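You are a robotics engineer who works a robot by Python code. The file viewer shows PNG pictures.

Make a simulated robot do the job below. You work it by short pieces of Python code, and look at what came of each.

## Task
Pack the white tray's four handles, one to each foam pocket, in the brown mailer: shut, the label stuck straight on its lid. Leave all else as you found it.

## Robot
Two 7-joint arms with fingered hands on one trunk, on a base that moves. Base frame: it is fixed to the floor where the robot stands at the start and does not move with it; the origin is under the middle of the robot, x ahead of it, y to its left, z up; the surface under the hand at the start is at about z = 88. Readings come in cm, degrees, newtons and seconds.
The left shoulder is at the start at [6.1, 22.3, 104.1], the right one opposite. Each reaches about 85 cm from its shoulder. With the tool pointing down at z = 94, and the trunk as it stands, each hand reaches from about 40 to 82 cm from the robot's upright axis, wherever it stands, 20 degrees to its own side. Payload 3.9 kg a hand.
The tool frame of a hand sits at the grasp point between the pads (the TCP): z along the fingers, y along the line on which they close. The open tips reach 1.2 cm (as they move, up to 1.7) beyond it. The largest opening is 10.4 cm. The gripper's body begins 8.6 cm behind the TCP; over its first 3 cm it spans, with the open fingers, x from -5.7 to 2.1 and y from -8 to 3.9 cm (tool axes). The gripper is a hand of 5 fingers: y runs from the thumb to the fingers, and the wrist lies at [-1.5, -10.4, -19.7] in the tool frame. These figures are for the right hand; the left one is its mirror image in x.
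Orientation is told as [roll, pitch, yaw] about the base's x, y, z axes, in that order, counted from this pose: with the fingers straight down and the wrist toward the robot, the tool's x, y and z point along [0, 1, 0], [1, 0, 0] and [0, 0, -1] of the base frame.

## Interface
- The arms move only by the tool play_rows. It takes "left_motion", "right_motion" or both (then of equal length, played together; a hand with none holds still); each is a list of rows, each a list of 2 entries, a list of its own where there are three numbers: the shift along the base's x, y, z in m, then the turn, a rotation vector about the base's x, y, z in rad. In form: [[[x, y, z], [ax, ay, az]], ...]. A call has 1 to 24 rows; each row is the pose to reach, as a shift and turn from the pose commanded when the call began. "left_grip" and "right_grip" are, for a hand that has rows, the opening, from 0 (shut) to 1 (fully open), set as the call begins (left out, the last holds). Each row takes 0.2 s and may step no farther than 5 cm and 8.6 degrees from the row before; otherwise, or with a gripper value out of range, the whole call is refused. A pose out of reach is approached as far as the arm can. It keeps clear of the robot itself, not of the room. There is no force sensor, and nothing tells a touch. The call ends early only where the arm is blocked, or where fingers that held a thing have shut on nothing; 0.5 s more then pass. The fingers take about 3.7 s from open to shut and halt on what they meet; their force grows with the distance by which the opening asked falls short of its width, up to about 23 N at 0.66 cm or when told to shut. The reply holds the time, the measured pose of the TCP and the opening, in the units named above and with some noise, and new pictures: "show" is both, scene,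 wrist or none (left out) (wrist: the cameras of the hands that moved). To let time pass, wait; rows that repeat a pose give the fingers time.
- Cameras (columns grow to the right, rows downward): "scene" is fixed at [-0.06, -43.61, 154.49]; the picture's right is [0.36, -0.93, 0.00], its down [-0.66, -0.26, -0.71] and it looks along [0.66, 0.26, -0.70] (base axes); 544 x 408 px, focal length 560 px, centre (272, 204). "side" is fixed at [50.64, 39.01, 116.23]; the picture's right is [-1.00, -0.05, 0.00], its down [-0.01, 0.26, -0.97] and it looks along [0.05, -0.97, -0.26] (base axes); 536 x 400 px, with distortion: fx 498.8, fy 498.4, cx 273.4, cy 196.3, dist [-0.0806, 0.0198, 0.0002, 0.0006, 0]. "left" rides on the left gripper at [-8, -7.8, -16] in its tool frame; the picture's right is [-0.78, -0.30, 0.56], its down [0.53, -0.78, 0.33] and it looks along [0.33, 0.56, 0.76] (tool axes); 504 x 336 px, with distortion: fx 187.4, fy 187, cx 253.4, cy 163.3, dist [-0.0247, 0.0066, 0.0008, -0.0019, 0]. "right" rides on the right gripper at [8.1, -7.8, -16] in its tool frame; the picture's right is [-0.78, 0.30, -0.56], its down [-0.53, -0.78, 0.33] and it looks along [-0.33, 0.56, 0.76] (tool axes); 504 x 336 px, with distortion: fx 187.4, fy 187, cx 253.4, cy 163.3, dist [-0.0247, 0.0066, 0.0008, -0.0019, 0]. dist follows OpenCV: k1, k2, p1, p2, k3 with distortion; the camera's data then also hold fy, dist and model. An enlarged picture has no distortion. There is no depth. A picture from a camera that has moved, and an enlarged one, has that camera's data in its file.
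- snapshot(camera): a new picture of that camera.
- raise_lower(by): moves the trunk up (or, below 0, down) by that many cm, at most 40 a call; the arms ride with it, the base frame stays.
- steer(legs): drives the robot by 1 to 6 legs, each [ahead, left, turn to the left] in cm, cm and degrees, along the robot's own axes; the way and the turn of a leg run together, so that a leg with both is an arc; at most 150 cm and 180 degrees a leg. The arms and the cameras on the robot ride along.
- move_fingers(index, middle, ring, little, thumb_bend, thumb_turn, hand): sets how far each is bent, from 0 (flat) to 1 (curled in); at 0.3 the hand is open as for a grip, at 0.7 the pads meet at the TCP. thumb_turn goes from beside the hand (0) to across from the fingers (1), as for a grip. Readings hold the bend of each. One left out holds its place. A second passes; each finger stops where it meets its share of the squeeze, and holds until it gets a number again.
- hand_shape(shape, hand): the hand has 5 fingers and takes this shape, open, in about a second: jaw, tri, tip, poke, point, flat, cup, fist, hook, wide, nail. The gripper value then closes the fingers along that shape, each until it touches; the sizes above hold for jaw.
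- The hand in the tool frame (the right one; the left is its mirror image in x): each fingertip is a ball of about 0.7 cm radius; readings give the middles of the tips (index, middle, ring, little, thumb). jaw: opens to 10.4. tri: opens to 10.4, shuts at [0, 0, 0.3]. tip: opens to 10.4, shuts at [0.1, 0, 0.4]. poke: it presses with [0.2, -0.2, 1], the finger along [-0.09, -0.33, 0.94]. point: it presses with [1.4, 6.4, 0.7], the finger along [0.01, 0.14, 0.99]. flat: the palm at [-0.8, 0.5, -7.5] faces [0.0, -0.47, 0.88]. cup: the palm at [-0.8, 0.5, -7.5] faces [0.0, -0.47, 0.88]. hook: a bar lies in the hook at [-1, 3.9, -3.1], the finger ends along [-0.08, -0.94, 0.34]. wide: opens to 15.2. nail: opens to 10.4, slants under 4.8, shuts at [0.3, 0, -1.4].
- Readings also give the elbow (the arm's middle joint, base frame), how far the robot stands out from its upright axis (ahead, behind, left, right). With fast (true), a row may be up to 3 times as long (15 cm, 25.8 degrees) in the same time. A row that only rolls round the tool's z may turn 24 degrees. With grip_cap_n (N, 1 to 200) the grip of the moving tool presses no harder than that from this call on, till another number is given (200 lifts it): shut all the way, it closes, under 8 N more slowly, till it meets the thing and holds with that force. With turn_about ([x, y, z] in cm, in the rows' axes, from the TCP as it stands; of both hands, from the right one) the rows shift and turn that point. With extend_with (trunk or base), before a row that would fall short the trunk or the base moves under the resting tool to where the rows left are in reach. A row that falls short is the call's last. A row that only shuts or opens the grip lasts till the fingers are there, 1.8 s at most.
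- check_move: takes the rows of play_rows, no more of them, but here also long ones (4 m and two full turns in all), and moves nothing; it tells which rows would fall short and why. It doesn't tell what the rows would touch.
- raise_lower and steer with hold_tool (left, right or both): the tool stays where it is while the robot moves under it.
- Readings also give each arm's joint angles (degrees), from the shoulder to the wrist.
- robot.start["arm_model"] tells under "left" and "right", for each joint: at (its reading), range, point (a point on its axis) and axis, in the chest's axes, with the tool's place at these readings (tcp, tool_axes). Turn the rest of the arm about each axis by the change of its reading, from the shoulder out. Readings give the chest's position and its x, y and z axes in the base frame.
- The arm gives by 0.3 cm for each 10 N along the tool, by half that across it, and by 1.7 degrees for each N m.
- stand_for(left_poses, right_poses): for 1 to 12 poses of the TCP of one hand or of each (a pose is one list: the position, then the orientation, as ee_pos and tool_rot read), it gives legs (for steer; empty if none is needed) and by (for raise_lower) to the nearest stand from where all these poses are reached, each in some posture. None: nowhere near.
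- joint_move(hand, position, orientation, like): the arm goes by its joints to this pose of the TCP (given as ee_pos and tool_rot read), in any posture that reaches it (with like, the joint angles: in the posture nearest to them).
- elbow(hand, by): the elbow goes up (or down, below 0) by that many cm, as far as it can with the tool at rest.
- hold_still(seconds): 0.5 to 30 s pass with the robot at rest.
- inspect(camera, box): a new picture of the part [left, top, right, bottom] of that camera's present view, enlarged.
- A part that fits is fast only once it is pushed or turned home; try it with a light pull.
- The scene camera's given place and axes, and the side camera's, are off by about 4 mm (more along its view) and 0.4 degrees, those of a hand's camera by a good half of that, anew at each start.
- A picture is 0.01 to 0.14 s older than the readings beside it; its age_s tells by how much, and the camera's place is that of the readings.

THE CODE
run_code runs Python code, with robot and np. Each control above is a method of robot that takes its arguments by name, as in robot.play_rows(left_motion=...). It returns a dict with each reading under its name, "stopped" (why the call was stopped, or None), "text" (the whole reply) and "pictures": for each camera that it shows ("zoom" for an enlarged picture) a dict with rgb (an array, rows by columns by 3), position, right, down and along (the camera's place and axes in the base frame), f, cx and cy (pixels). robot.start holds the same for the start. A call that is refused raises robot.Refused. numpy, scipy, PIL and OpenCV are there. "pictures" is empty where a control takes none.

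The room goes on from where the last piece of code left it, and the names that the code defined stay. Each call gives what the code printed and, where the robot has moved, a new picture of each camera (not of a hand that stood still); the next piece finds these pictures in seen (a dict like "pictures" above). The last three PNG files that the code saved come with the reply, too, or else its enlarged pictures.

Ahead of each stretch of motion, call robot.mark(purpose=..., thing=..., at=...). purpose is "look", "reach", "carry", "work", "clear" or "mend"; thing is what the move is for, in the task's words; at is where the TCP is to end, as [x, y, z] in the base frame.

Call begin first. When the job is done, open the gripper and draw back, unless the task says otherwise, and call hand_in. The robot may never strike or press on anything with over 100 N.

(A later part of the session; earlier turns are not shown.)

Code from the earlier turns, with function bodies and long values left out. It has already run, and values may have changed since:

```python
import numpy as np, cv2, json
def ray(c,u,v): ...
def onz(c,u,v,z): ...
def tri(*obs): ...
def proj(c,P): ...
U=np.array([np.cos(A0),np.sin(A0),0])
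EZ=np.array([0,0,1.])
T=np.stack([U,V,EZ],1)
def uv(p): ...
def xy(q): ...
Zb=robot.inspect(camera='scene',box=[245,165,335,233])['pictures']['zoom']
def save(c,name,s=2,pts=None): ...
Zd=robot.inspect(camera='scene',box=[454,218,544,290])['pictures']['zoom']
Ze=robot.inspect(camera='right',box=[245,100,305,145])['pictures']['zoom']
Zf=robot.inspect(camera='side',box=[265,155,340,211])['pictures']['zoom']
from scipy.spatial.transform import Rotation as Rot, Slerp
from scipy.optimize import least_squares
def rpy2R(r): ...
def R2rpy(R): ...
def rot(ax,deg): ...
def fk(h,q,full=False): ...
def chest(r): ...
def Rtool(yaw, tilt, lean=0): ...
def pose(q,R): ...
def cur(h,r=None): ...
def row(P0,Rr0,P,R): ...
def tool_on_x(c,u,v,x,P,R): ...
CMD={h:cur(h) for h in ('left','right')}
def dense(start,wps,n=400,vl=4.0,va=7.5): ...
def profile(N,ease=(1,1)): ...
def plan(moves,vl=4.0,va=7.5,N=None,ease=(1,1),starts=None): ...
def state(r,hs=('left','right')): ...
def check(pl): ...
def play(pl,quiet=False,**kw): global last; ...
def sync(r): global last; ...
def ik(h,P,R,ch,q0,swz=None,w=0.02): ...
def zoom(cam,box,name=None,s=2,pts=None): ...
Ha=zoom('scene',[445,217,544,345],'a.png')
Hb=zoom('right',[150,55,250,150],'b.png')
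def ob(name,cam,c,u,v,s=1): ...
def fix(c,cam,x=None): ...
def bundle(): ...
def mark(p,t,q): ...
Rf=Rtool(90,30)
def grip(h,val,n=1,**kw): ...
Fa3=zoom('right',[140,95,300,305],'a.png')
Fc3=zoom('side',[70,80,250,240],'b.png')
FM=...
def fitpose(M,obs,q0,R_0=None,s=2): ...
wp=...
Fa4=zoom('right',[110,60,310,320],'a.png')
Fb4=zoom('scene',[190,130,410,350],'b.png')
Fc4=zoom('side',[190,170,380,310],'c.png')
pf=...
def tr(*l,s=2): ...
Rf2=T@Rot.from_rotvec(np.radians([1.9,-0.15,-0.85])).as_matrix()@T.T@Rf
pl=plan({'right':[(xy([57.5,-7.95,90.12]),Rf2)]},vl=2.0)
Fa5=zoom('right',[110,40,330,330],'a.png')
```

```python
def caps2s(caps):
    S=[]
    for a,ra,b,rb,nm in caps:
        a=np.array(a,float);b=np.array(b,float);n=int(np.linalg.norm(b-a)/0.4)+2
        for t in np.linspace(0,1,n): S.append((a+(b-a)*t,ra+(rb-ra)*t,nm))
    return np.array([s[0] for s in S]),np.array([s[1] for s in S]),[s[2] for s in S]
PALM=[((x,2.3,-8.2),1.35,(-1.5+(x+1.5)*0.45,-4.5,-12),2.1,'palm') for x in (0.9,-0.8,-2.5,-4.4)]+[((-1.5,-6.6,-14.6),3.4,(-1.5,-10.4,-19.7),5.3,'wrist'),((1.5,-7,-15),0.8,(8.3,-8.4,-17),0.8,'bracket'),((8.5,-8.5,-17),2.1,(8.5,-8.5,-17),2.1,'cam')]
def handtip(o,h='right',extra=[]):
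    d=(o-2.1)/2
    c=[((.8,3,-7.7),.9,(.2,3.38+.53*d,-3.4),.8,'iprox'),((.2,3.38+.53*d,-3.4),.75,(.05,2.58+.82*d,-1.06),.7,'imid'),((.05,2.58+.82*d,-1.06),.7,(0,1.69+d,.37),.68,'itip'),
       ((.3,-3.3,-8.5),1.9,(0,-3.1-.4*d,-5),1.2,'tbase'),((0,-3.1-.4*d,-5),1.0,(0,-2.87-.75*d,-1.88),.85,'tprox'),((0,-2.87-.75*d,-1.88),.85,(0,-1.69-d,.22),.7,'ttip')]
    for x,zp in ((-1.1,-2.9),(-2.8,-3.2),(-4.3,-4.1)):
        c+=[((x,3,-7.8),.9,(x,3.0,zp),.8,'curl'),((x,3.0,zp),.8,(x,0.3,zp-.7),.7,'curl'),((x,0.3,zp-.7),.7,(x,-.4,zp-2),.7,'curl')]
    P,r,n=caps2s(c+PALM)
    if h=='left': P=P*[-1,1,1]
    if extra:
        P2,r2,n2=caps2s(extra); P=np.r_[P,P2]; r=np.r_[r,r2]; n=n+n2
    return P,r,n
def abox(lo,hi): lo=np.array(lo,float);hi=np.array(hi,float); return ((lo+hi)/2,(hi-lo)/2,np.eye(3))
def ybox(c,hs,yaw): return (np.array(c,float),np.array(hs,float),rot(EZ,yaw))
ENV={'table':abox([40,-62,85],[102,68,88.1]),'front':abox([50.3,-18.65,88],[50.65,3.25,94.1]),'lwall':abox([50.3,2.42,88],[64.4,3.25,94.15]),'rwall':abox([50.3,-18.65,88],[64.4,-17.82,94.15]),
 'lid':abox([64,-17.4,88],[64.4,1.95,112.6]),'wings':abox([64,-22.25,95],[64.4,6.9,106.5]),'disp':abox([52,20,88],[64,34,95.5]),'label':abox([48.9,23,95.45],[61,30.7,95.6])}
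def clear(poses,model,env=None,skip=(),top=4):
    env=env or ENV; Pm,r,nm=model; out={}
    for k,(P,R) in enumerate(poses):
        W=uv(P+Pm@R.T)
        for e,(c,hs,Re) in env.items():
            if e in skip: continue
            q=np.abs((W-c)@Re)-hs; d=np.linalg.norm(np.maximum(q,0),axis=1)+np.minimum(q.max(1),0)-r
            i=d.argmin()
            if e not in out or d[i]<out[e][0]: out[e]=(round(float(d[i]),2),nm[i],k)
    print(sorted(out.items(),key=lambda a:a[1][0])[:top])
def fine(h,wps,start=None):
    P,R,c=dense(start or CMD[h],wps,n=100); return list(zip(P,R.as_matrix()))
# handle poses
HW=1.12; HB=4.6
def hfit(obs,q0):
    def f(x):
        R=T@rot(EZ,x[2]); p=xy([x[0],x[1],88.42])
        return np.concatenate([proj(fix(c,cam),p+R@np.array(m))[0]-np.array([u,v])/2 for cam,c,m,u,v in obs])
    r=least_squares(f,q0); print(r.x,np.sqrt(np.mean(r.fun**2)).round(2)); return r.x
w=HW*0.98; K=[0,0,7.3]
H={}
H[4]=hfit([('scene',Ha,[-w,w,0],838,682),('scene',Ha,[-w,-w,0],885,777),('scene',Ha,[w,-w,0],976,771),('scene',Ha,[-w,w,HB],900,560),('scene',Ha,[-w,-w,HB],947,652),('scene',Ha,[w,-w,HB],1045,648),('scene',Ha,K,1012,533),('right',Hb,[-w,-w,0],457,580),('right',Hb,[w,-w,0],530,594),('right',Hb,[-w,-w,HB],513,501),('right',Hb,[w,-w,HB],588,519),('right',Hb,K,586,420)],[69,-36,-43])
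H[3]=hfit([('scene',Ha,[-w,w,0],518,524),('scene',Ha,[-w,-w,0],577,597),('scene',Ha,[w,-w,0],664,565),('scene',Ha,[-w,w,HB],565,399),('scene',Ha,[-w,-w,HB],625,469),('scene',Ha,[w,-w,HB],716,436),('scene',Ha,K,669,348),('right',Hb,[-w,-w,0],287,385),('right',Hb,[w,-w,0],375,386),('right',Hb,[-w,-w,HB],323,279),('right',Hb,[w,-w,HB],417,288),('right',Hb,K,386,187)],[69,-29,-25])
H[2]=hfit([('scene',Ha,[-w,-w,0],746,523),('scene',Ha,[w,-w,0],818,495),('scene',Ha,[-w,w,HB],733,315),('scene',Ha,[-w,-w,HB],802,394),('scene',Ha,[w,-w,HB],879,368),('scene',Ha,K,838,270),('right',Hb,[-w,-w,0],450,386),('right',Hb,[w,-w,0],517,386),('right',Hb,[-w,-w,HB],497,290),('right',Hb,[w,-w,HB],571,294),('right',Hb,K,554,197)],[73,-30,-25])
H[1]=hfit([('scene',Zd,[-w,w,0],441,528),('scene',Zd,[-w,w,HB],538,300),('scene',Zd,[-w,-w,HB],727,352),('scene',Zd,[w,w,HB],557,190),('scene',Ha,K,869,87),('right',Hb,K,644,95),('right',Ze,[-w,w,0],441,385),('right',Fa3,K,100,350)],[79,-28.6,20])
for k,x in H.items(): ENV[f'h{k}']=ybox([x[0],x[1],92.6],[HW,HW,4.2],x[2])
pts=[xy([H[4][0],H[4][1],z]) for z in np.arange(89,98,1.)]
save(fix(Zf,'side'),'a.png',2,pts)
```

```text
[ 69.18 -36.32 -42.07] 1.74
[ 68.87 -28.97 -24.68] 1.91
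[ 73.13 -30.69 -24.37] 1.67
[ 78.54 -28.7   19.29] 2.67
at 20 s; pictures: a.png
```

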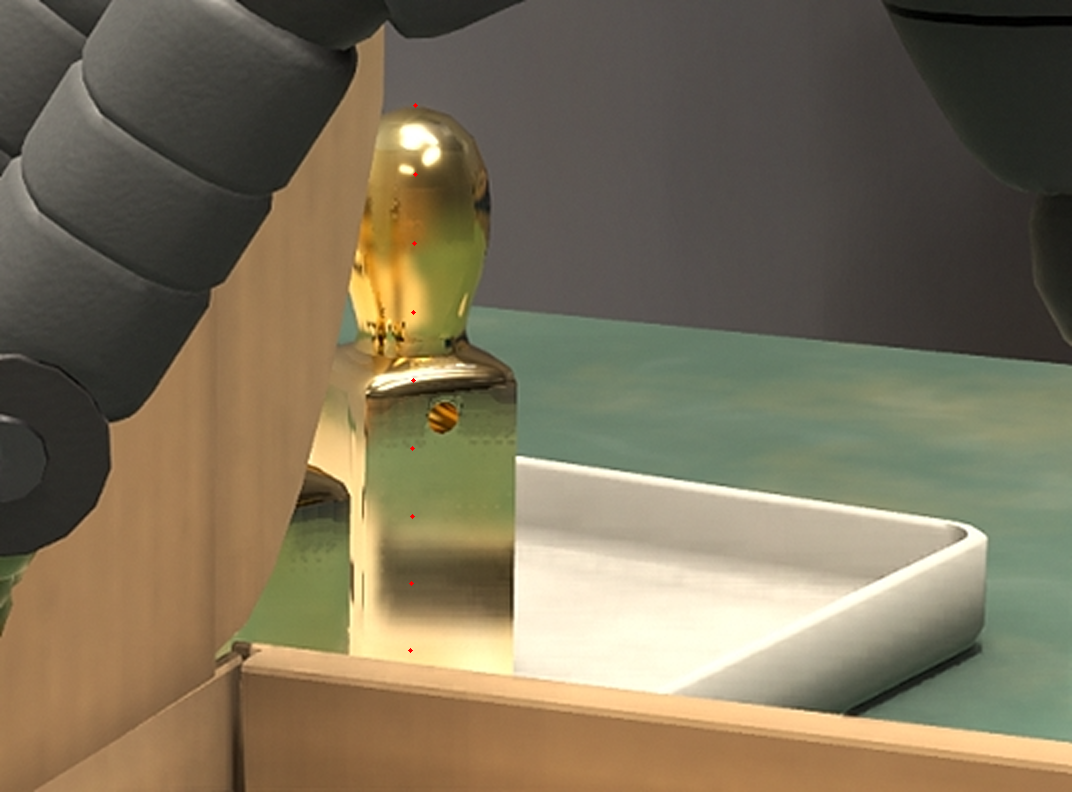

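```python
PC=np.array([0,0,0.3])
def pickpose(k,yaw,th=45,dw=-0.25,dy=0,hz=91.9):
    R=Rtool(yaw,-th); wv=T@rot(EZ,yaw+90)@[1,0,0]
    g=xy([H[k][0],H[k][1],hz])+dw*wv+dy*R[:,1]
    return g-R@PC,R,wv
Pg,Rg,wv=pickpose(4,H[4][2]+90)
pre=Pg-3.5*wv+[0,0,2.5]
wp=[(xy([57,-8.2,94]),Rf2),(xy([55,-15,99]),Rtool(85,22)),(xy([58,-33,102]),Rtool(68,-8)),(xy([67,-42,99.5]),Rtool(54,-36)),(pre,Rg)]
clear(fine('right',wp+[(Pg,Rg)]),handtip(3.4),top=6)
pl=plan({'right':wp+[(Pg,Rg)]}); check(pl)
pl=plan({'right':wp}); print([uv(p[0]).round(1).tolist() for p in pl['right']])
```

```text
[('h4', (0.38, 'ttip', 98)), ('table', (1.05, 'ttip', 0)), ('front', (1.92, 'tbase', 0)), ('h2', (2.29, 'imid', 99)), ('wings', (2.85, 'curl', 37)), ('h3', (3.82, 'itip', 99))]
17 rows: every row is in reach
[[57.3, -8.0, 92.0], [56.5, -9.0, 95.6], [55.5, -12.0, 97.7], [55.0, -15.5, 99.2], [55.2, -19.2, 100.1], [55.7, -22.9, 100.9], [56.3, -26.7, 101.5], [57.2, -30.4, 101.9], [58.2, -33.4, 102.0], [59.7, -36.2, 101.8], [61.8, -38.9, 101.3], [64.2, -41.0, 100.6], [66.6, -42.0, 99.7], [69.4, -41.2, 97.6], [71.2, -39.8, 95.6], [72.1, -39.0, 94.6]]
at 20 s; pictures: scene, side
```

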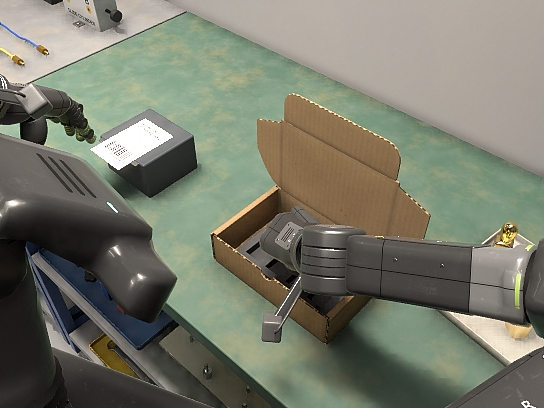

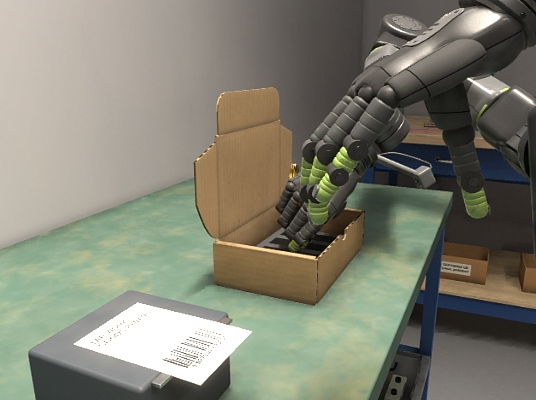

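```python
CMD['right']=(CMD['right'][0]+xy([0.08,-0.1,0.05]),CMD['right'][1])
pl=plan({'right':wp})
mark('reach','handle',uv(Pg))
play(pl,right_grip=0.34)
G1=zoom('right',[170,100,330,260],'a.png'); G2=zoom('scene',[430,200,544,350],'b.png'); G3=zoom('scene',[205,190,395,345],'c.png')
```

```text
t 24.7 stopped None
right uv [ 72.23 -39.02  94.51] err [ 0.11 -0.05 -0.1 ] roterr 0.1 open 3.62 tip bend [0.56, 0.93, 0.95, 0.96, 0.56, 1.0] 
  tips [[-0.03, 2.44, 0.35], [-0.94, -0.28, -4.7], [-2.54, -0.69, -5.54], [-3.65, -0.78, -6.17], [0.04, -2.43, 0.31]] 
  q [-42.6, 107.8, 43.9, 64.7, 160.0, -80.7, -30.7] elbow [ 45.98 -59.61 109.66]
chest [ 13.98 -15.31 104.57] base [4.71, -19.72, 0.1]
at 25 s; pictures: scene, right, side, a.png, b.png, c.png
```

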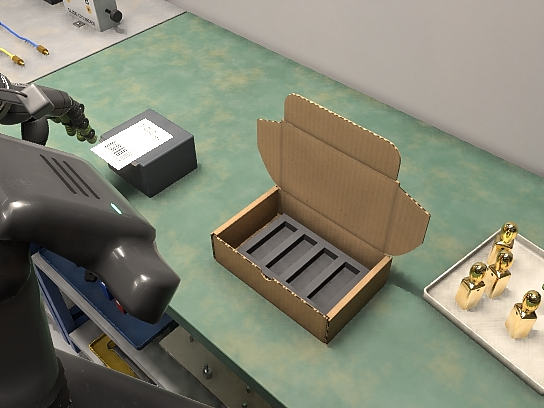

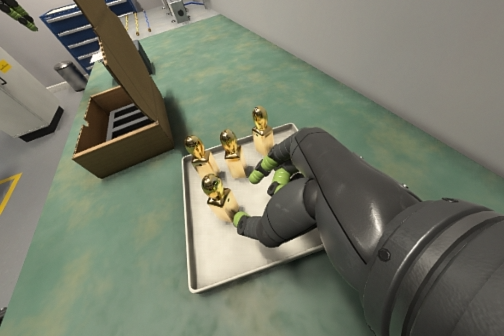

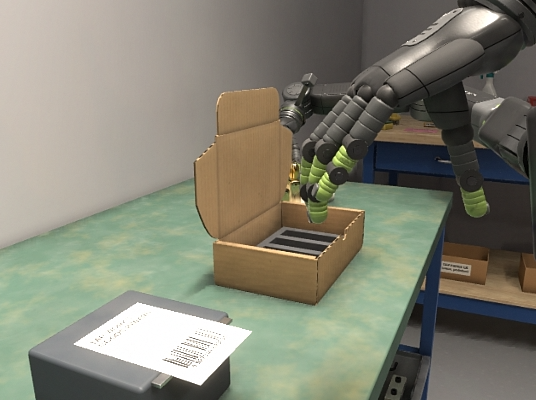

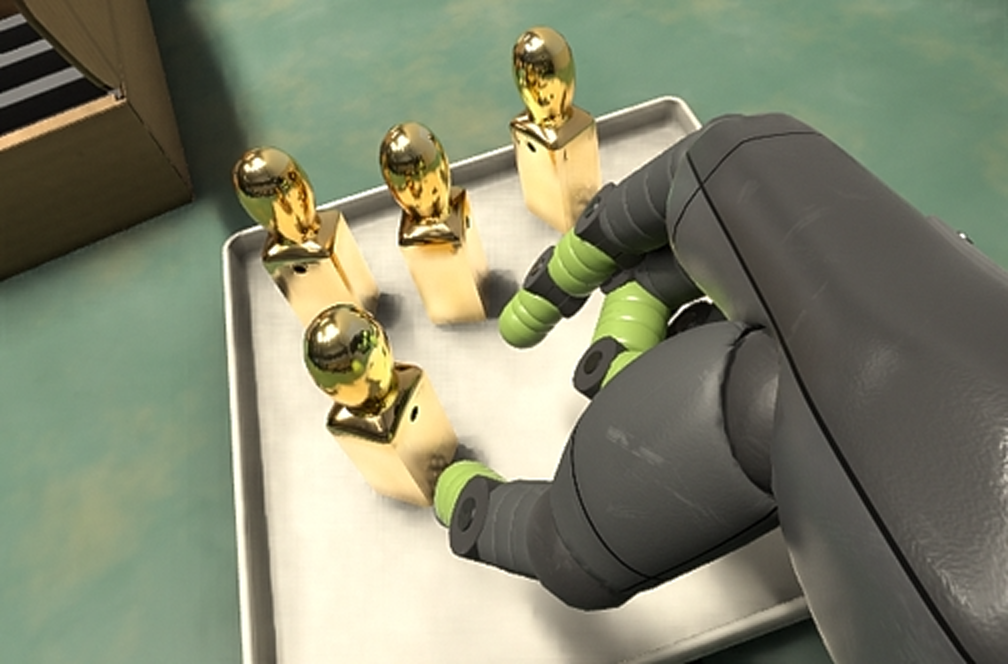

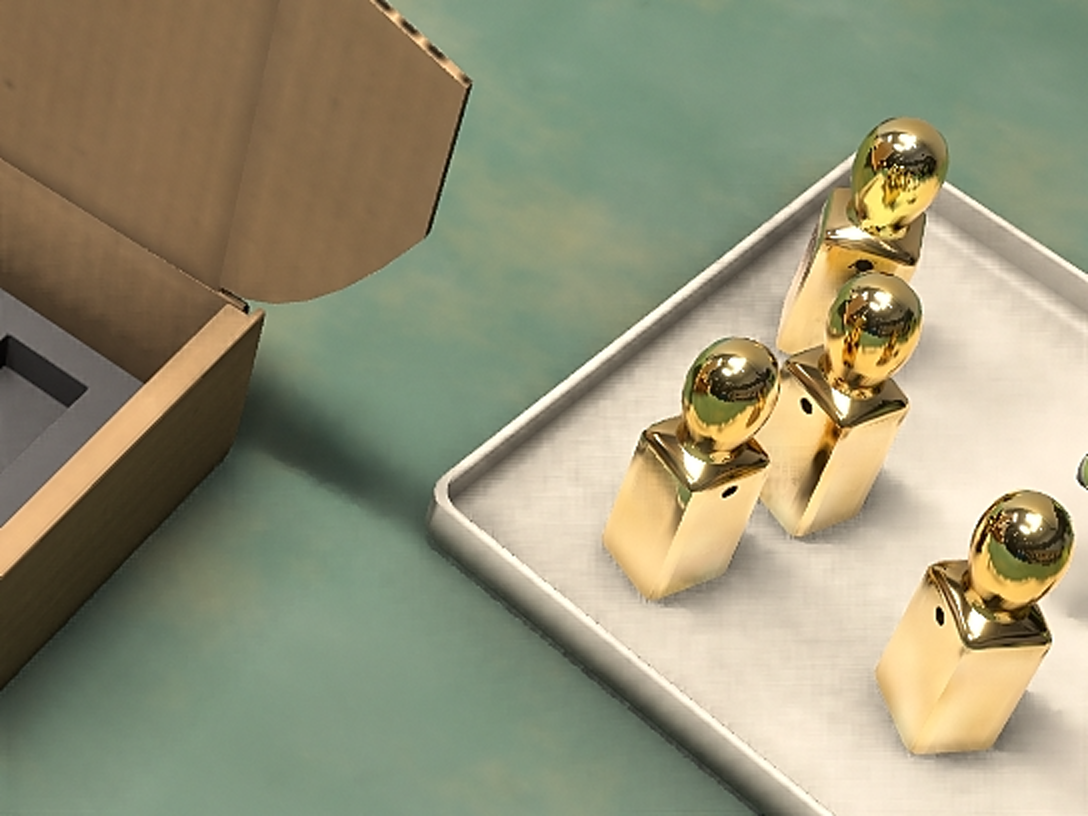

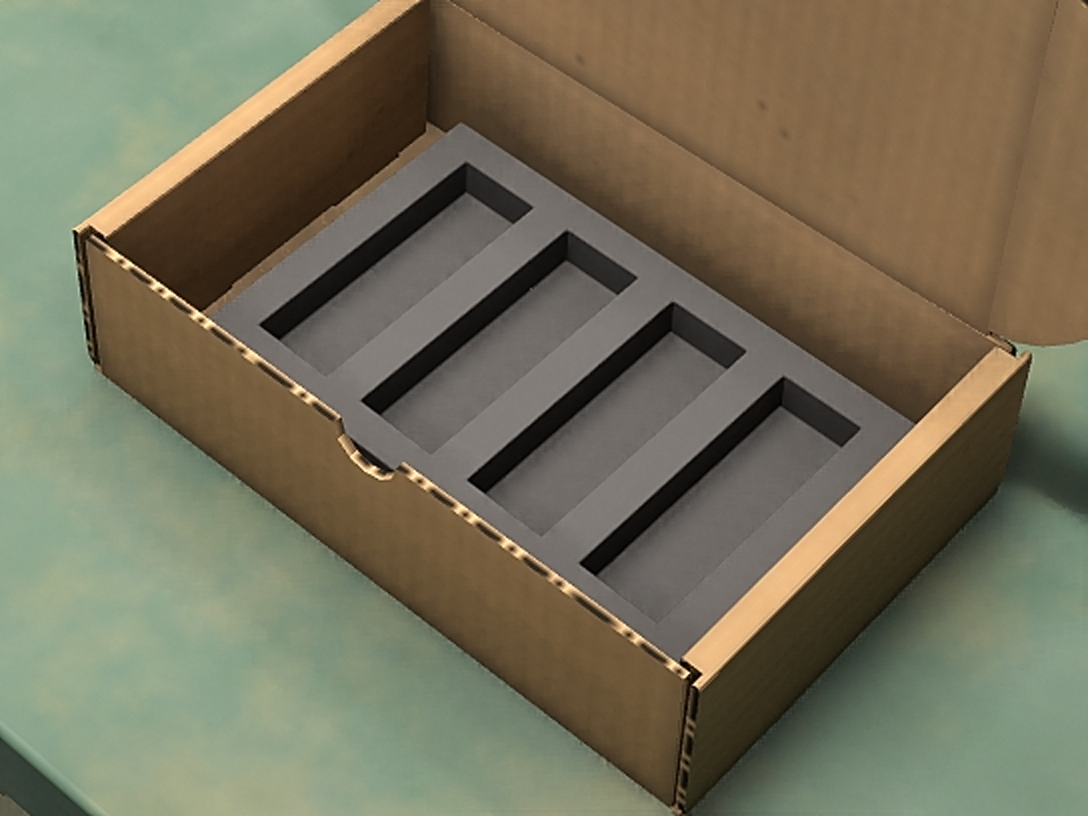

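```python
def foamfit(obs,z=90.38,q0=(57.7,-7.8,0)):
    def f(x):
        R=T@rot(EZ,x[2]); p=xy([x[0],x[1],z])
        return np.concatenate([proj(fix(c,cam),p+R@np.array(FM[n]))[0]-np.array([u,v])/2 for cam,c,n,u,v in obs])
    r=least_squares(f,q0); print('foam',r.x,np.sqrt(np.mean(r.fun**2)).round(2)); return r.x
fo=[('scene',G3,n,*p) for n,p in dict(BL=(462,123),p1a=(258,325),p1b=(467,162),p1c=(534,207),p2a=(360,400),p2b=(568,230),p2c=(638,277),p3a=(467,481),p3b=(673,301),p3c=(747,351),p4a=(578,564),p4b=(784,376),p4c=(861,428)).items()]
FO=foamfit(fo)
fitpose(FM,fo+[('right',Fa5,'BR',575,593),('right',Fa5,'p4c',570,557),('right',Fa5,'p4b',585,491)],[57,-8,90])
def wire(x,z0=88.42):
    R=T@rot(EZ,x[2]); p=xy([x[0],x[1],z0]); return [p+R@np.array([a*HW,b*HW,z]) for a in(-1,1) for b in (-1,1) for z in (0,HB)]+[p+[0,0,7.3]]
save(fix(G1,'right'),'a.png',2,sum([wire(x) for x in H.values()],[]))
def pocket(i): return np.r_[FO[:2],0]+rot(EZ,FO[2])@[0,10-4.0*i,0]
def placepose(i,th=43,lean=0,zb=89.85,hz=3.48,dw=0.25):
    R=rot(U,lean)@Rtool(90+FO[2],th); c=pocket(i)
    g=xy([c[0]+4.18-hz,c[1],zb+HW+dw]); return g-R@PC,R
E=dict(ENV); E['foam']=ybox([FO[0],FO[1],89.38],[5.48,8.58,1],FO[2])
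for i,nb in ((1,None),(2,1),(4,3),(4,None),(3,4),(1,2)):
    E2=dict(E)
    if nb: c=pocket(nb); E2['nb']=ybox([c[0]+1.8,c[1],90.2],[2.35,HW,HW],0); E2['nbk']=ybox([c[0]-2.5,c[1],90.2],[1.6,.8,.8],0)
    for lean in (-5,0,5):
        print(i,nb,lean,end=' '); clear([placepose(i,lean=lean)],handtip(2.7),E2,top=3)
```

```text
foam [57.71 -8.   -0.97] 0.38
fit [57.71 -7.99 90.37 -0.35 -0.54 -1.11] rms px 0.42
1 None -5 [('lwall', (-0.17, 'iprox', 0)), ('foam', (-0.06, 'itip', 0)), ('front', (1.53, 'palm', 0))]
1 None 0 [('lwall', (0.04, 'iprox', 0)), ('foam', (0.11, 'itip', 0)), ('front', (1.73, 'palm', 0))]
1 None 5 [('foam', (0.02, 'ttip', 0)), ('lwall', (0.27, 'iprox', 0)), ('front', (1.54, 'tbase', 0))]
2 1 -5 [('nb', (-0.28, 'itip', 0)), ('foam', (-0.06, 'itip', 0)), ('nbk', (0.45, 'imid', 0))]
2 1 0 [('nb', (-0.1, 'itip', 0)), ('foam', (0.11, 'itip', 0)), ('nbk', (0.68, 'imid', 0))]
2 1 5 [('foam', (0.02, 'ttip', 0)), ('nb', (0.06, 'itip', 0)), ('nbk', (0.88, 'itip', 0))]
4 3 -5 [('nb', (-0.28, 'itip', 0)), ('foam', (-0.06, 'itip', 0)), ('rwall', (0.04, 'tprox', 0))]
4 3 0 [('rwall', (-0.24, 'tprox', 0)), ('nb', (-0.1, 'itip', 0)), ('foam', (0.11, 'itip', 0))]
4 3 5 [('rwall', (-0.54, 'tprox', 0)), ('foam', (0.02, 'ttip', 0)), ('nb', (0.06, 'itip', 0))]
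4 None -5 [('foam', (-0.06, 'itip', 0)), ('rwall', (0.04, 'tprox', 0)), ('front', (1.44, 'palm', 0))]
4 None 0 [('rwall', (-0.24, 'tprox', 0)), ('foam', (0.11, 'itip', 0)), ('front', (1.64, 'palm', 0))]
4 None 5 [('rwall', (-0.54, 'tprox', 0)), ('foam', (0.02, 'ttip', 0)), ('front', (1.43, 'tbase', 0))]
3 4 -5 [('foam', (-0.06, 'itip', 0)), ('nb', (0.12, 'ttip', 0)), ('nbk', (0.93, 'ttip', 0))]
3 4 0 [('nb', (-0.04, 'ttip', 0)), ('foam', (0.11, 'itip', 0)), ('nbk', (0.72, 'ttip', 0))]
3 4 5 [('nb', (-0.2, 'ttip', 0)), ('foam', (0.02, 'ttip', 0)), ('nbk', (0.49, 'ttip', 0))]
1 2 -5 [('lwall', (-0.17, 'iprox', 0)), ('foam', (-0.06, 'itip', 0)), ('nb', (0.12, 'ttip', 0))]
1 2 0 [('nb', (-0.04, 'ttip', 0)), ('lwall', (0.04, 'iprox', 0)), ('foam', (0.11, 'itip', 0))]
1 2 5 [('nb', (-0.2, 'ttip', 0)), ('foam', (0.02, 'ttip', 0)), ('lwall', (0.27, 'iprox', 0))]
at 25 s; pictures: a.png
```

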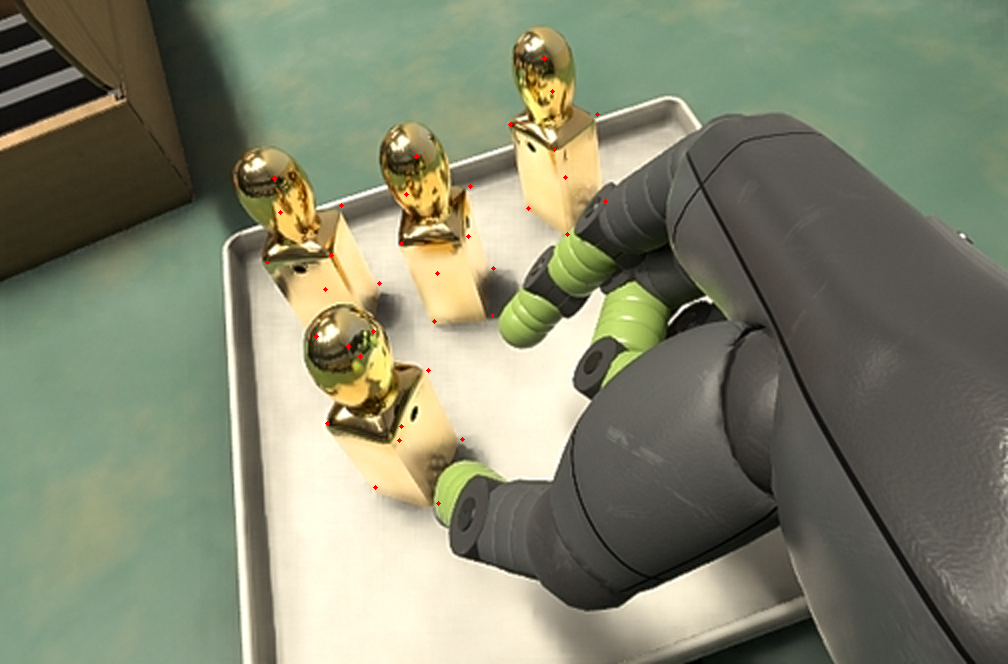

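```python
for k in H: H[k][0]-=0.04
Pg,Rg,wv=pickpose(4,H[4][2]+90,dw=-0.38)
pl=plan({'right':[(Pg,Rg)]},vl=1.8)
r=play(pl)
if r['stopped'] is None: r=grip('right',0.0,grip_cap_n=18)
G4=zoom('right',[190,120,310,240],'a.png')
if r['stopped'] is None and 1.5<r['right_opening']<2.5:
    mark('carry','handle',pocket(4)+[0,0,91.7])
    play(plan({'right':[(Pg+xy([-0.3,-0.3,5.0]),Rg)]},vl=2.5))
G5=zoom('right',[190,120,310,240],'b.png'); G6=zoom('scene',[430,200,544,350],'c.png')
```

```text
t 26.0 stopped None
right uv [ 69.49 -36.75  92.16] err [-0.08 -0.03  0.05] roterr 0.1 open 3.62 tip bend [0.56, 0.93, 0.95, 0.96, 0.56, 1.0] 
  tips [[-0.03, 2.44, 0.35], [-0.94, -0.28, -4.7], [-2.54, -0.69, -5.54], [-3.65, -0.78, -6.17], [0.04, -2.43, 0.31]] 
  q [-39.9, 102.4, 42.5, 76.8, 155.6, -73.4, -27.6] elbow [ 44.22 -61.33 108.05]
chest [ 13.96 -15.31 104.57] base [4.71, -19.72, 0.1]
t 27.7 stopped None
right uv [ 69.54 -36.84  92.01] err [-0.04 -0.12 -0.1 ] roterr 0.1 open 2.07 tip bend [0.62, 0.96, 0.98, 0.99, 0.62, 1.0] 
  tips [[0.01, 1.75, 0.41], [-0.89, -0.29, -5.29], [-2.43, -0.67, -6.01], [-3.62, -0.79, -6.65], [-0.01, -1.62, 0.22]] 
  q [-40.0, 102.4, 42.5, 76.8, 155.7, -73.4, -27.7] elbow [ 44.22 -61.33 108.05]
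chest [ 13.97 -15.3  104.56] base [4.71, -19.72, 0.1]
t 29.0 stopped None
right uv [ 69.17 -37.15  97.11] err [-0.11 -0.14 -0.  ] roterr 0.1 open 2.04 tip bend [0.61, 1.0, 1.0, 1.0, 0.62, 1.0] 
  tips [[-0.02, 1.84, 0.36], [-0.85, -0.22, -5.89], [-2.42, -0.41, -6.6], [-3.73, -0.59, -6.99], [-0.01, -1.62, 0.22]] 
  q [-33.3, 102.5, 43.9, 76.1, 153.1, -78.2, -21.0] elbow [ 43.66 -61.7  108.76]
chest [ 13.99 -15.32 104.56] base [4.71, -19.72, 0.1]
at 29 s; pictures: scene, right, side, a.png, b.png, c.png
```

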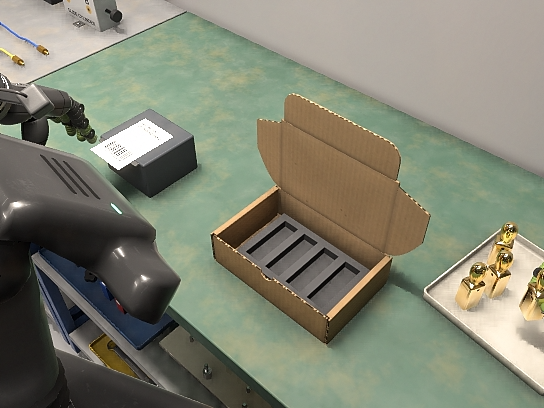

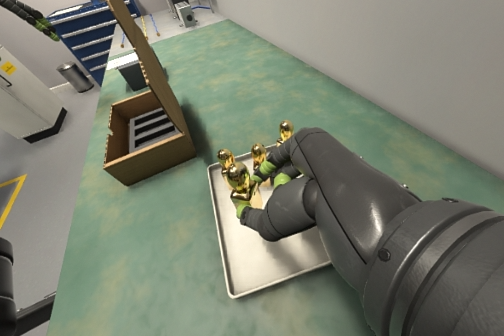

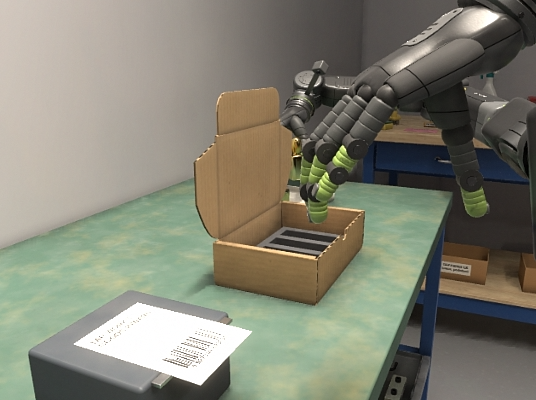

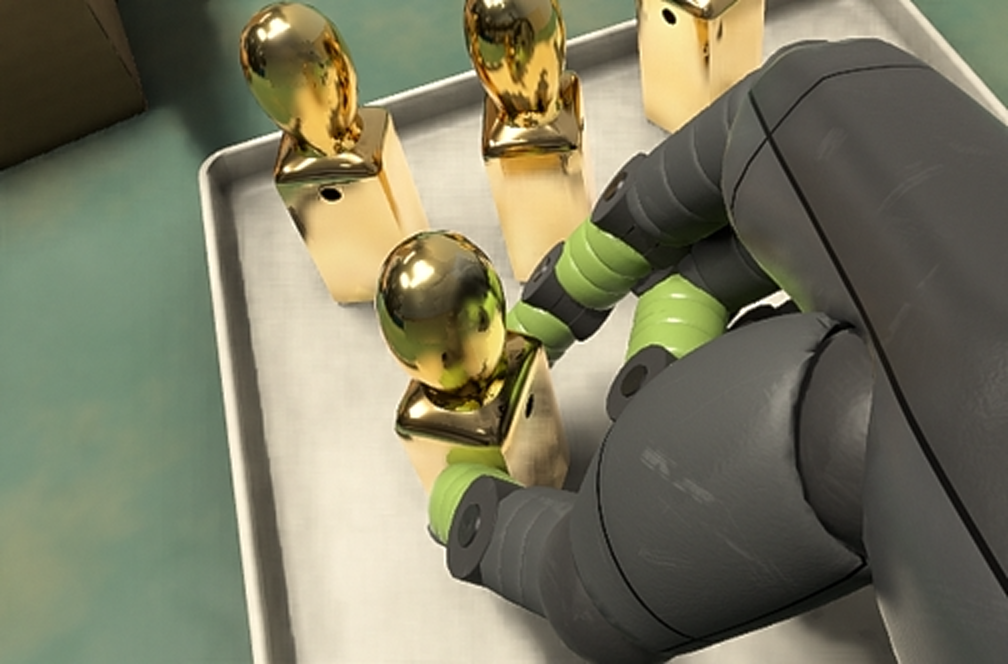

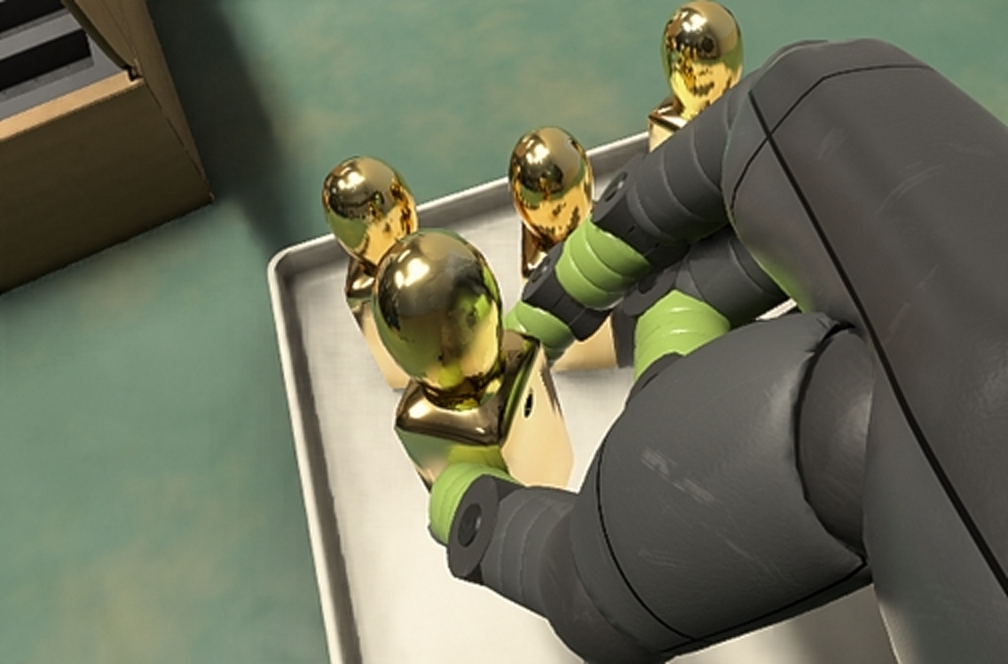

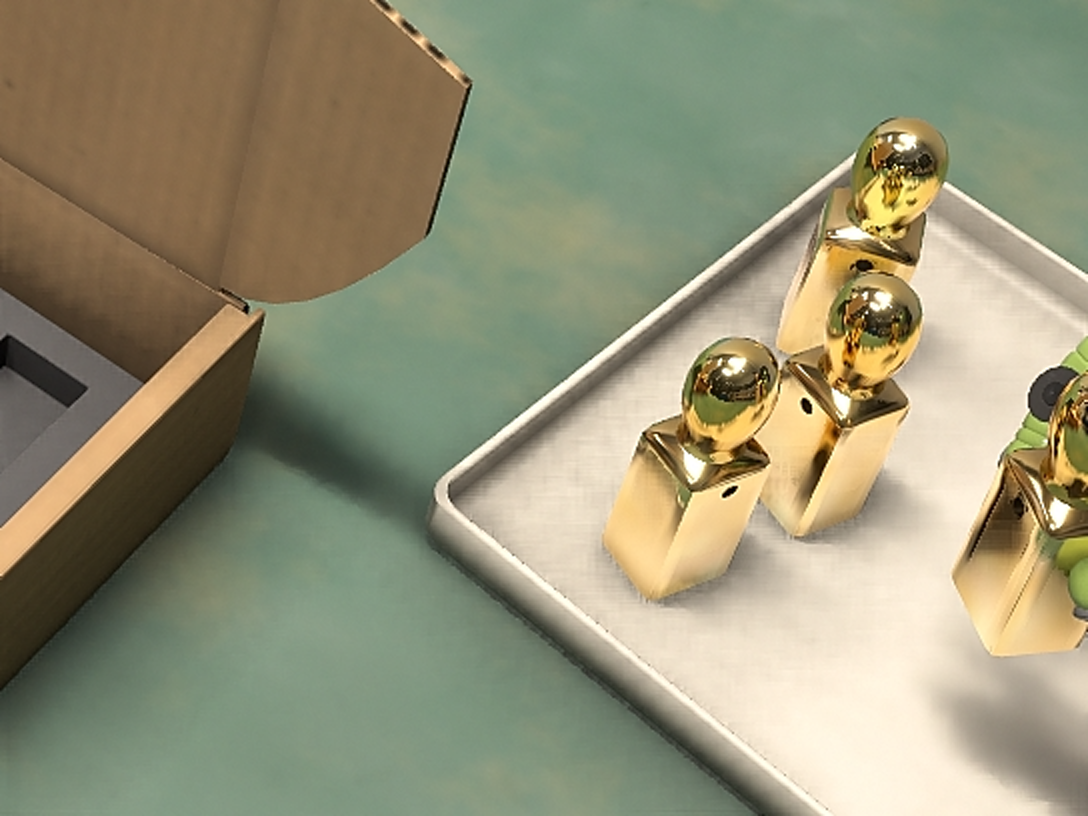

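```python
def inhand(k,Pg,Rg,wv,dy=0.0):
    # handle frame in tool: z axis along handle, x = face that goes down, y = pinch
    O=Rg.T@(xy([H[k][0],H[k][1],88.42])-Pg); O[1]=dy
    z=Rg.T@EZ; x=Rg.T@wv; return O,np.stack([x,np.cross(z,x),z],1)
def hcaps(O,Rh,hx=1.02,hy=1.12):
    c=[(O+Rh@[a*(hx-.1),b*(hy-.1),0.1],.1,O+Rh@[a*(hx-.1),b*(hy-.1),4.6],.1,'body') for a in(-1,1) for b in (-1,1)]
    return c+[(O+Rh@[0,0,5.2],.7,O+Rh@[0,0,7.3],1.05,'knob')]
def placeP(i,O,Rh,th,lean,zg,gap=0.3,hx=1.02):
    R=rot(U,lean)@Rtool(90+FO[2],th); c=pocket(i); Rfm=T@rot(EZ,FO[2])
    e=Rfm.T@R@(O+Rh@[hx,0,0]); b=Rfm.T@R@(O+Rh@[hx*0.7,0,2.5])
    P=xy(c)+Rfm@[4.36-gap-e[0],-b[1],0]; P[2]=zg-(R@PC)[2]
    print('base edge z %.2f, body front edge z %.2f'%(P[2]+e[2],(P+R@(O+Rh@[hx,0,4.6]))[2]))
    return P,R
O,Rh=inhand(4,Pg+xy([-0.06,-0.08,0]),Rg,wv,0.08); print(O)
Pq,Rq=placeP(4,O,Rh,38,-6,91.33); print(uv(Pq))
clear([(Pq,Rq)],handtip(2.6),E)
hov=Pq+[0,0,2.0]
wp=[(xy([64,-37,100]),Rtool(58,-27)),(xy([56,-29,101]),Rtool(74,3)),(xy([55.5,-19,99]),Rtool(85,28)),(Pq+xy([-0.4,0.2,4.8]),Rq),(hov,Rq)]
clear(fine('right',wp),handtip(2.2,extra=hcaps(O,Rh)),E,skip=('h4',),top=6)
check(plan({'right':wp+[(Pq,Rq)]}))
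```

```text
[-2.19  0.08  3.04]
base edge z 89.51, body front edge z 90.06
[ 58.2  -13.94  91.56]
[('foam', (0.01, 'itip', 0)), ('rwall', (0.17, 'tprox', 0)), ('front', (2.24, 'palm', 0)), ('table', (2.29, 'itip', 0))]
[('rwall', (0.78, 'ttip', 99)), ('foam', (1.04, 'body', 99)), ('lid', (2.08, 'body', 99)), ('wings', (2.23, 'body', 97)), ('front', (2.77, 'knob', 97)), ('table', (3.32, 'body', 99))]
16 rows: every row is in reach
at 29 s; pictures: scene, side
```

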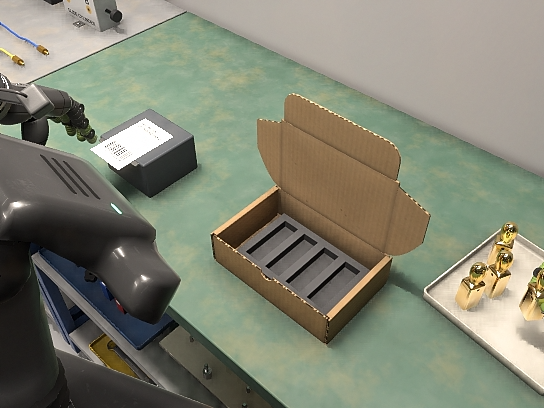

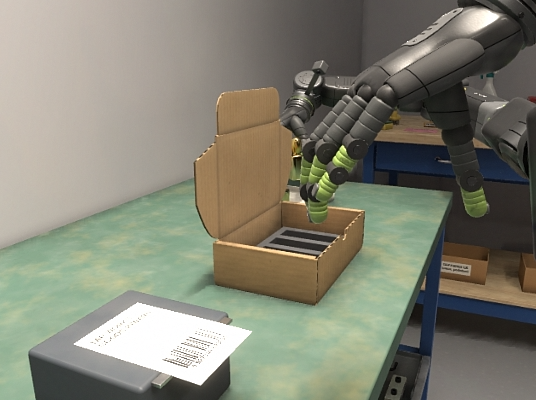

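```python
play(plan({'right':wp}))
def hpts(P,R,O,Rh,hx=1.02,hy=1.12): return [P+R@(O+Rh@[a*hx,b*hy,z]) for a in(-1,1) for b in (-1,1) for z in (0,4.6)]+[P+R@(O+Rh@[0,0,z]) for z in (7.3,8.35)]
def ppts(i): return [xy([FO[0],FO[1],90.38])+T@rot(EZ,FO[2])@FM[f'p{i}{c}'] for c in 'abcd']
def look3(i):
    P,R=CMD['right']; pts=hpts(P,R,O,Rh)+ppts(i); out=[]
    for cam,hw,nm in (('right',75,'a.png'),('scene',60,'b.png'),('side',55,'c.png')):
        c=robot.snapshot(camera=cam)['pictures'][cam]; m=proj(c,P)[0]
        z=zoom(cam,[m[0]-hw,m[1]-hw*.75,m[0]+hw,m[1]+hw*.75]); save(fix(z,cam),nm,2,pts); out.append(z)
    return out
L1=look3(4)
```

```text
t 33.1 stopped None
right uv [ 58.42 -14.08  93.48] err [ 0.21 -0.15 -0.08] roterr 0.6 open 1.9 tip bend [0.62, 1.0, 1.0, 1.0, 0.63, 1.0] 
  tips [[0.02, 1.67, 0.37], [-0.85, -0.22, -5.89], [-2.42, -0.41, -6.6], [-3.73, -0.59, -6.99], [0.1, -1.71, 0.32]] 
  q [-29.4, 130.1, 51.8, 139.3, 65.1, -47.7, 18.4] elbow [ 48.84 -51.49 120.16]
chest [ 13.86 -15.18 104.72] base [4.71, -19.72, 0.1]
at 33 s; pictures: scene, right, side, a.png, b.png, c.png
```

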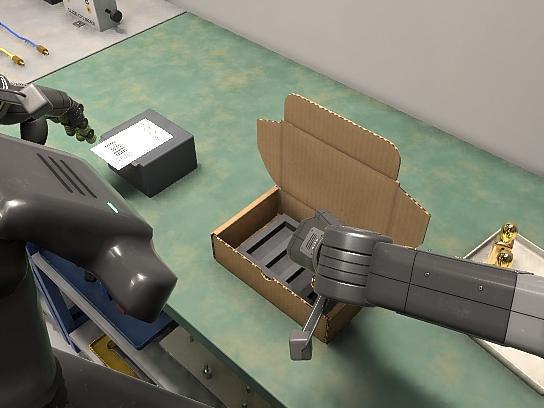

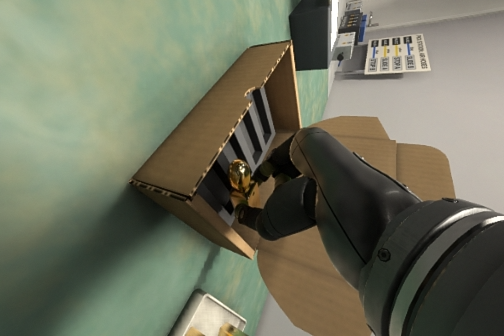

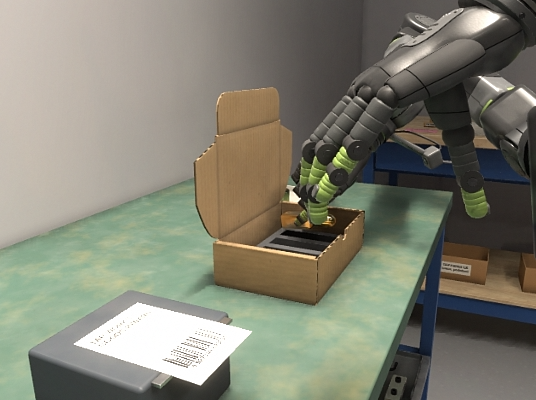

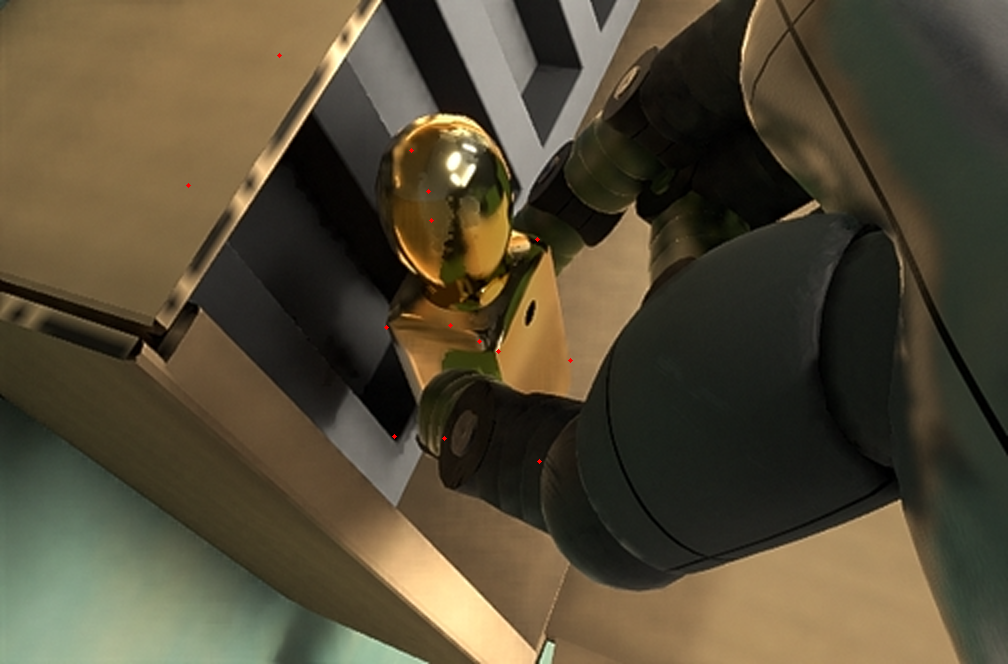

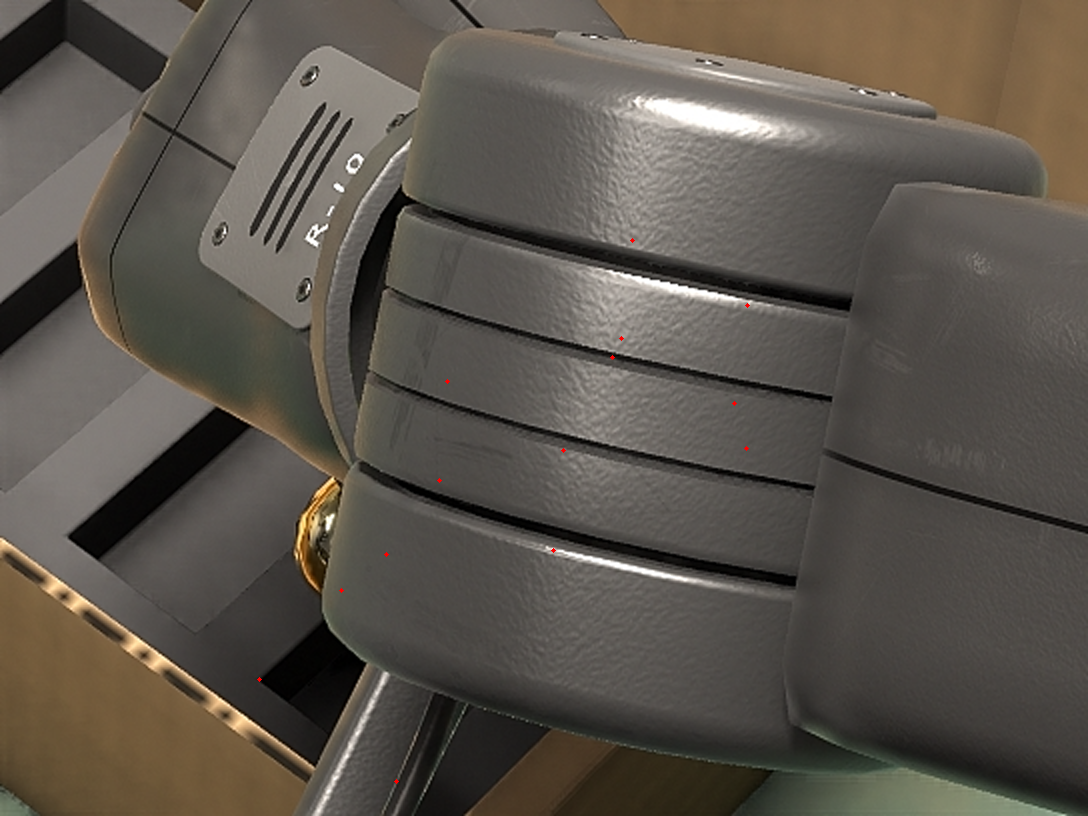

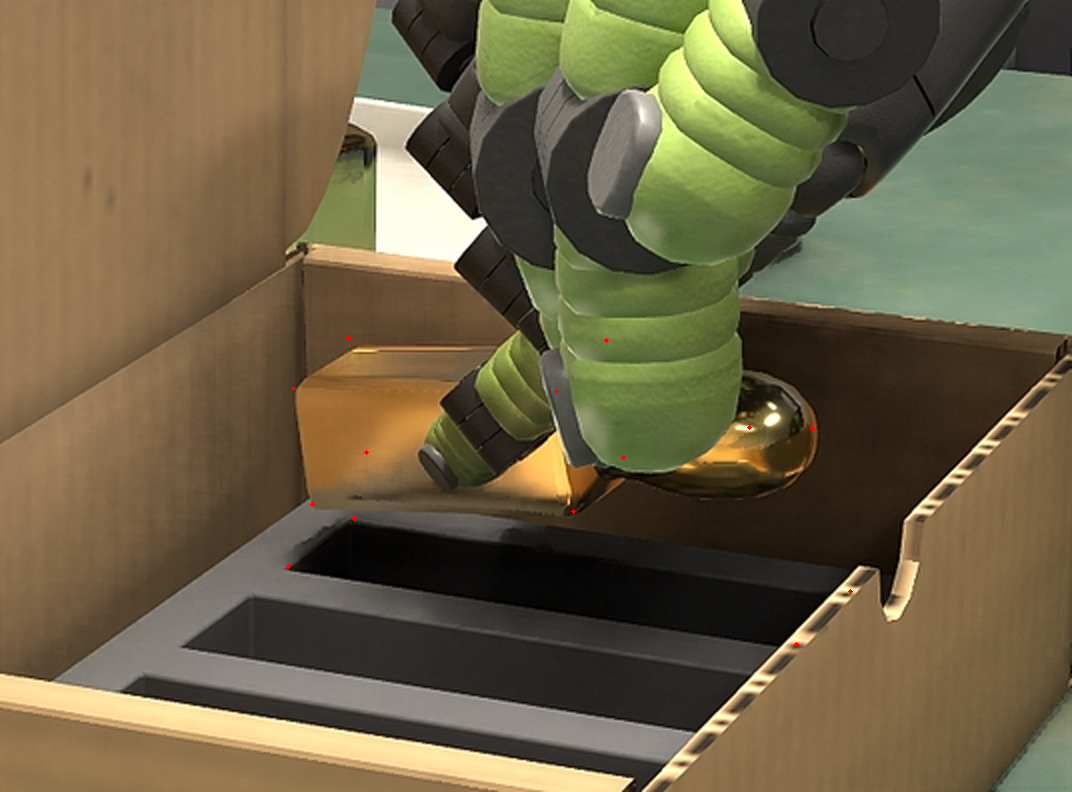

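```python
r=play(plan({'right':[(Pq+xy([0.03,0.1,0.08]),Rq)]},vl=1.0))
L2=zoom('side',[255,185,365,265],'a.png')
if r['stopped'] is None:
    mark('clear','handle',uv(Pq))
    grip('right',0.255)
L3=zoom('side',[255,185,365,265],'b.png'); L4=zoom('right',[170,120,320,260],'c.png')
```

```text
t 34.0 stopped None
right uv [ 58.34 -13.93  92.23] err [ 0.11 -0.09  0.59] roterr 0.5 open 2.16 tip bend [0.64, 1.0, 1.0, 1.0, 0.63, 1.0] 
  tips [[0.69, 1.55, 0.36], [-0.85, -0.22, -5.89], [-2.42, -0.41, -6.6], [-3.73, -0.59, -6.99], [-0.37, -1.72, 0.32]] 
  q [-32.0, 130.2, 50.9, 140.1, 59.5, -47.8, 21.5] elbow [ 49.25 -51.21 119.45]
chest [ 13.78 -15.34 104.74] base [4.7, -19.72, 0.1]
t 34.9 stopped None
right uv [ 58.43 -13.92  91.87] err [ 0.2  -0.09  0.23] roterr 0.5 open 2.85 tip bend [0.64, 1.0, 1.0, 1.0, 0.6, 1.0] 
  tips [[0.56, 1.6, 0.35], [-0.85, -0.22, -5.89], [-2.42, -0.41, -6.6], [-3.73, -0.59, -6.99], [-0.32, -2.08, 0.24]] 
  q [-32.3, 130.3, 50.9, 140.0, 59.4, -47.6, 21.6] elbow [ 49.35 -51.26 119.67]
chest [ 13.85 -15.29 104.67] base [4.71, -19.72, 0.1]
at 35 s; pictures: scene, right, side, a.png, b.png, c.png
```

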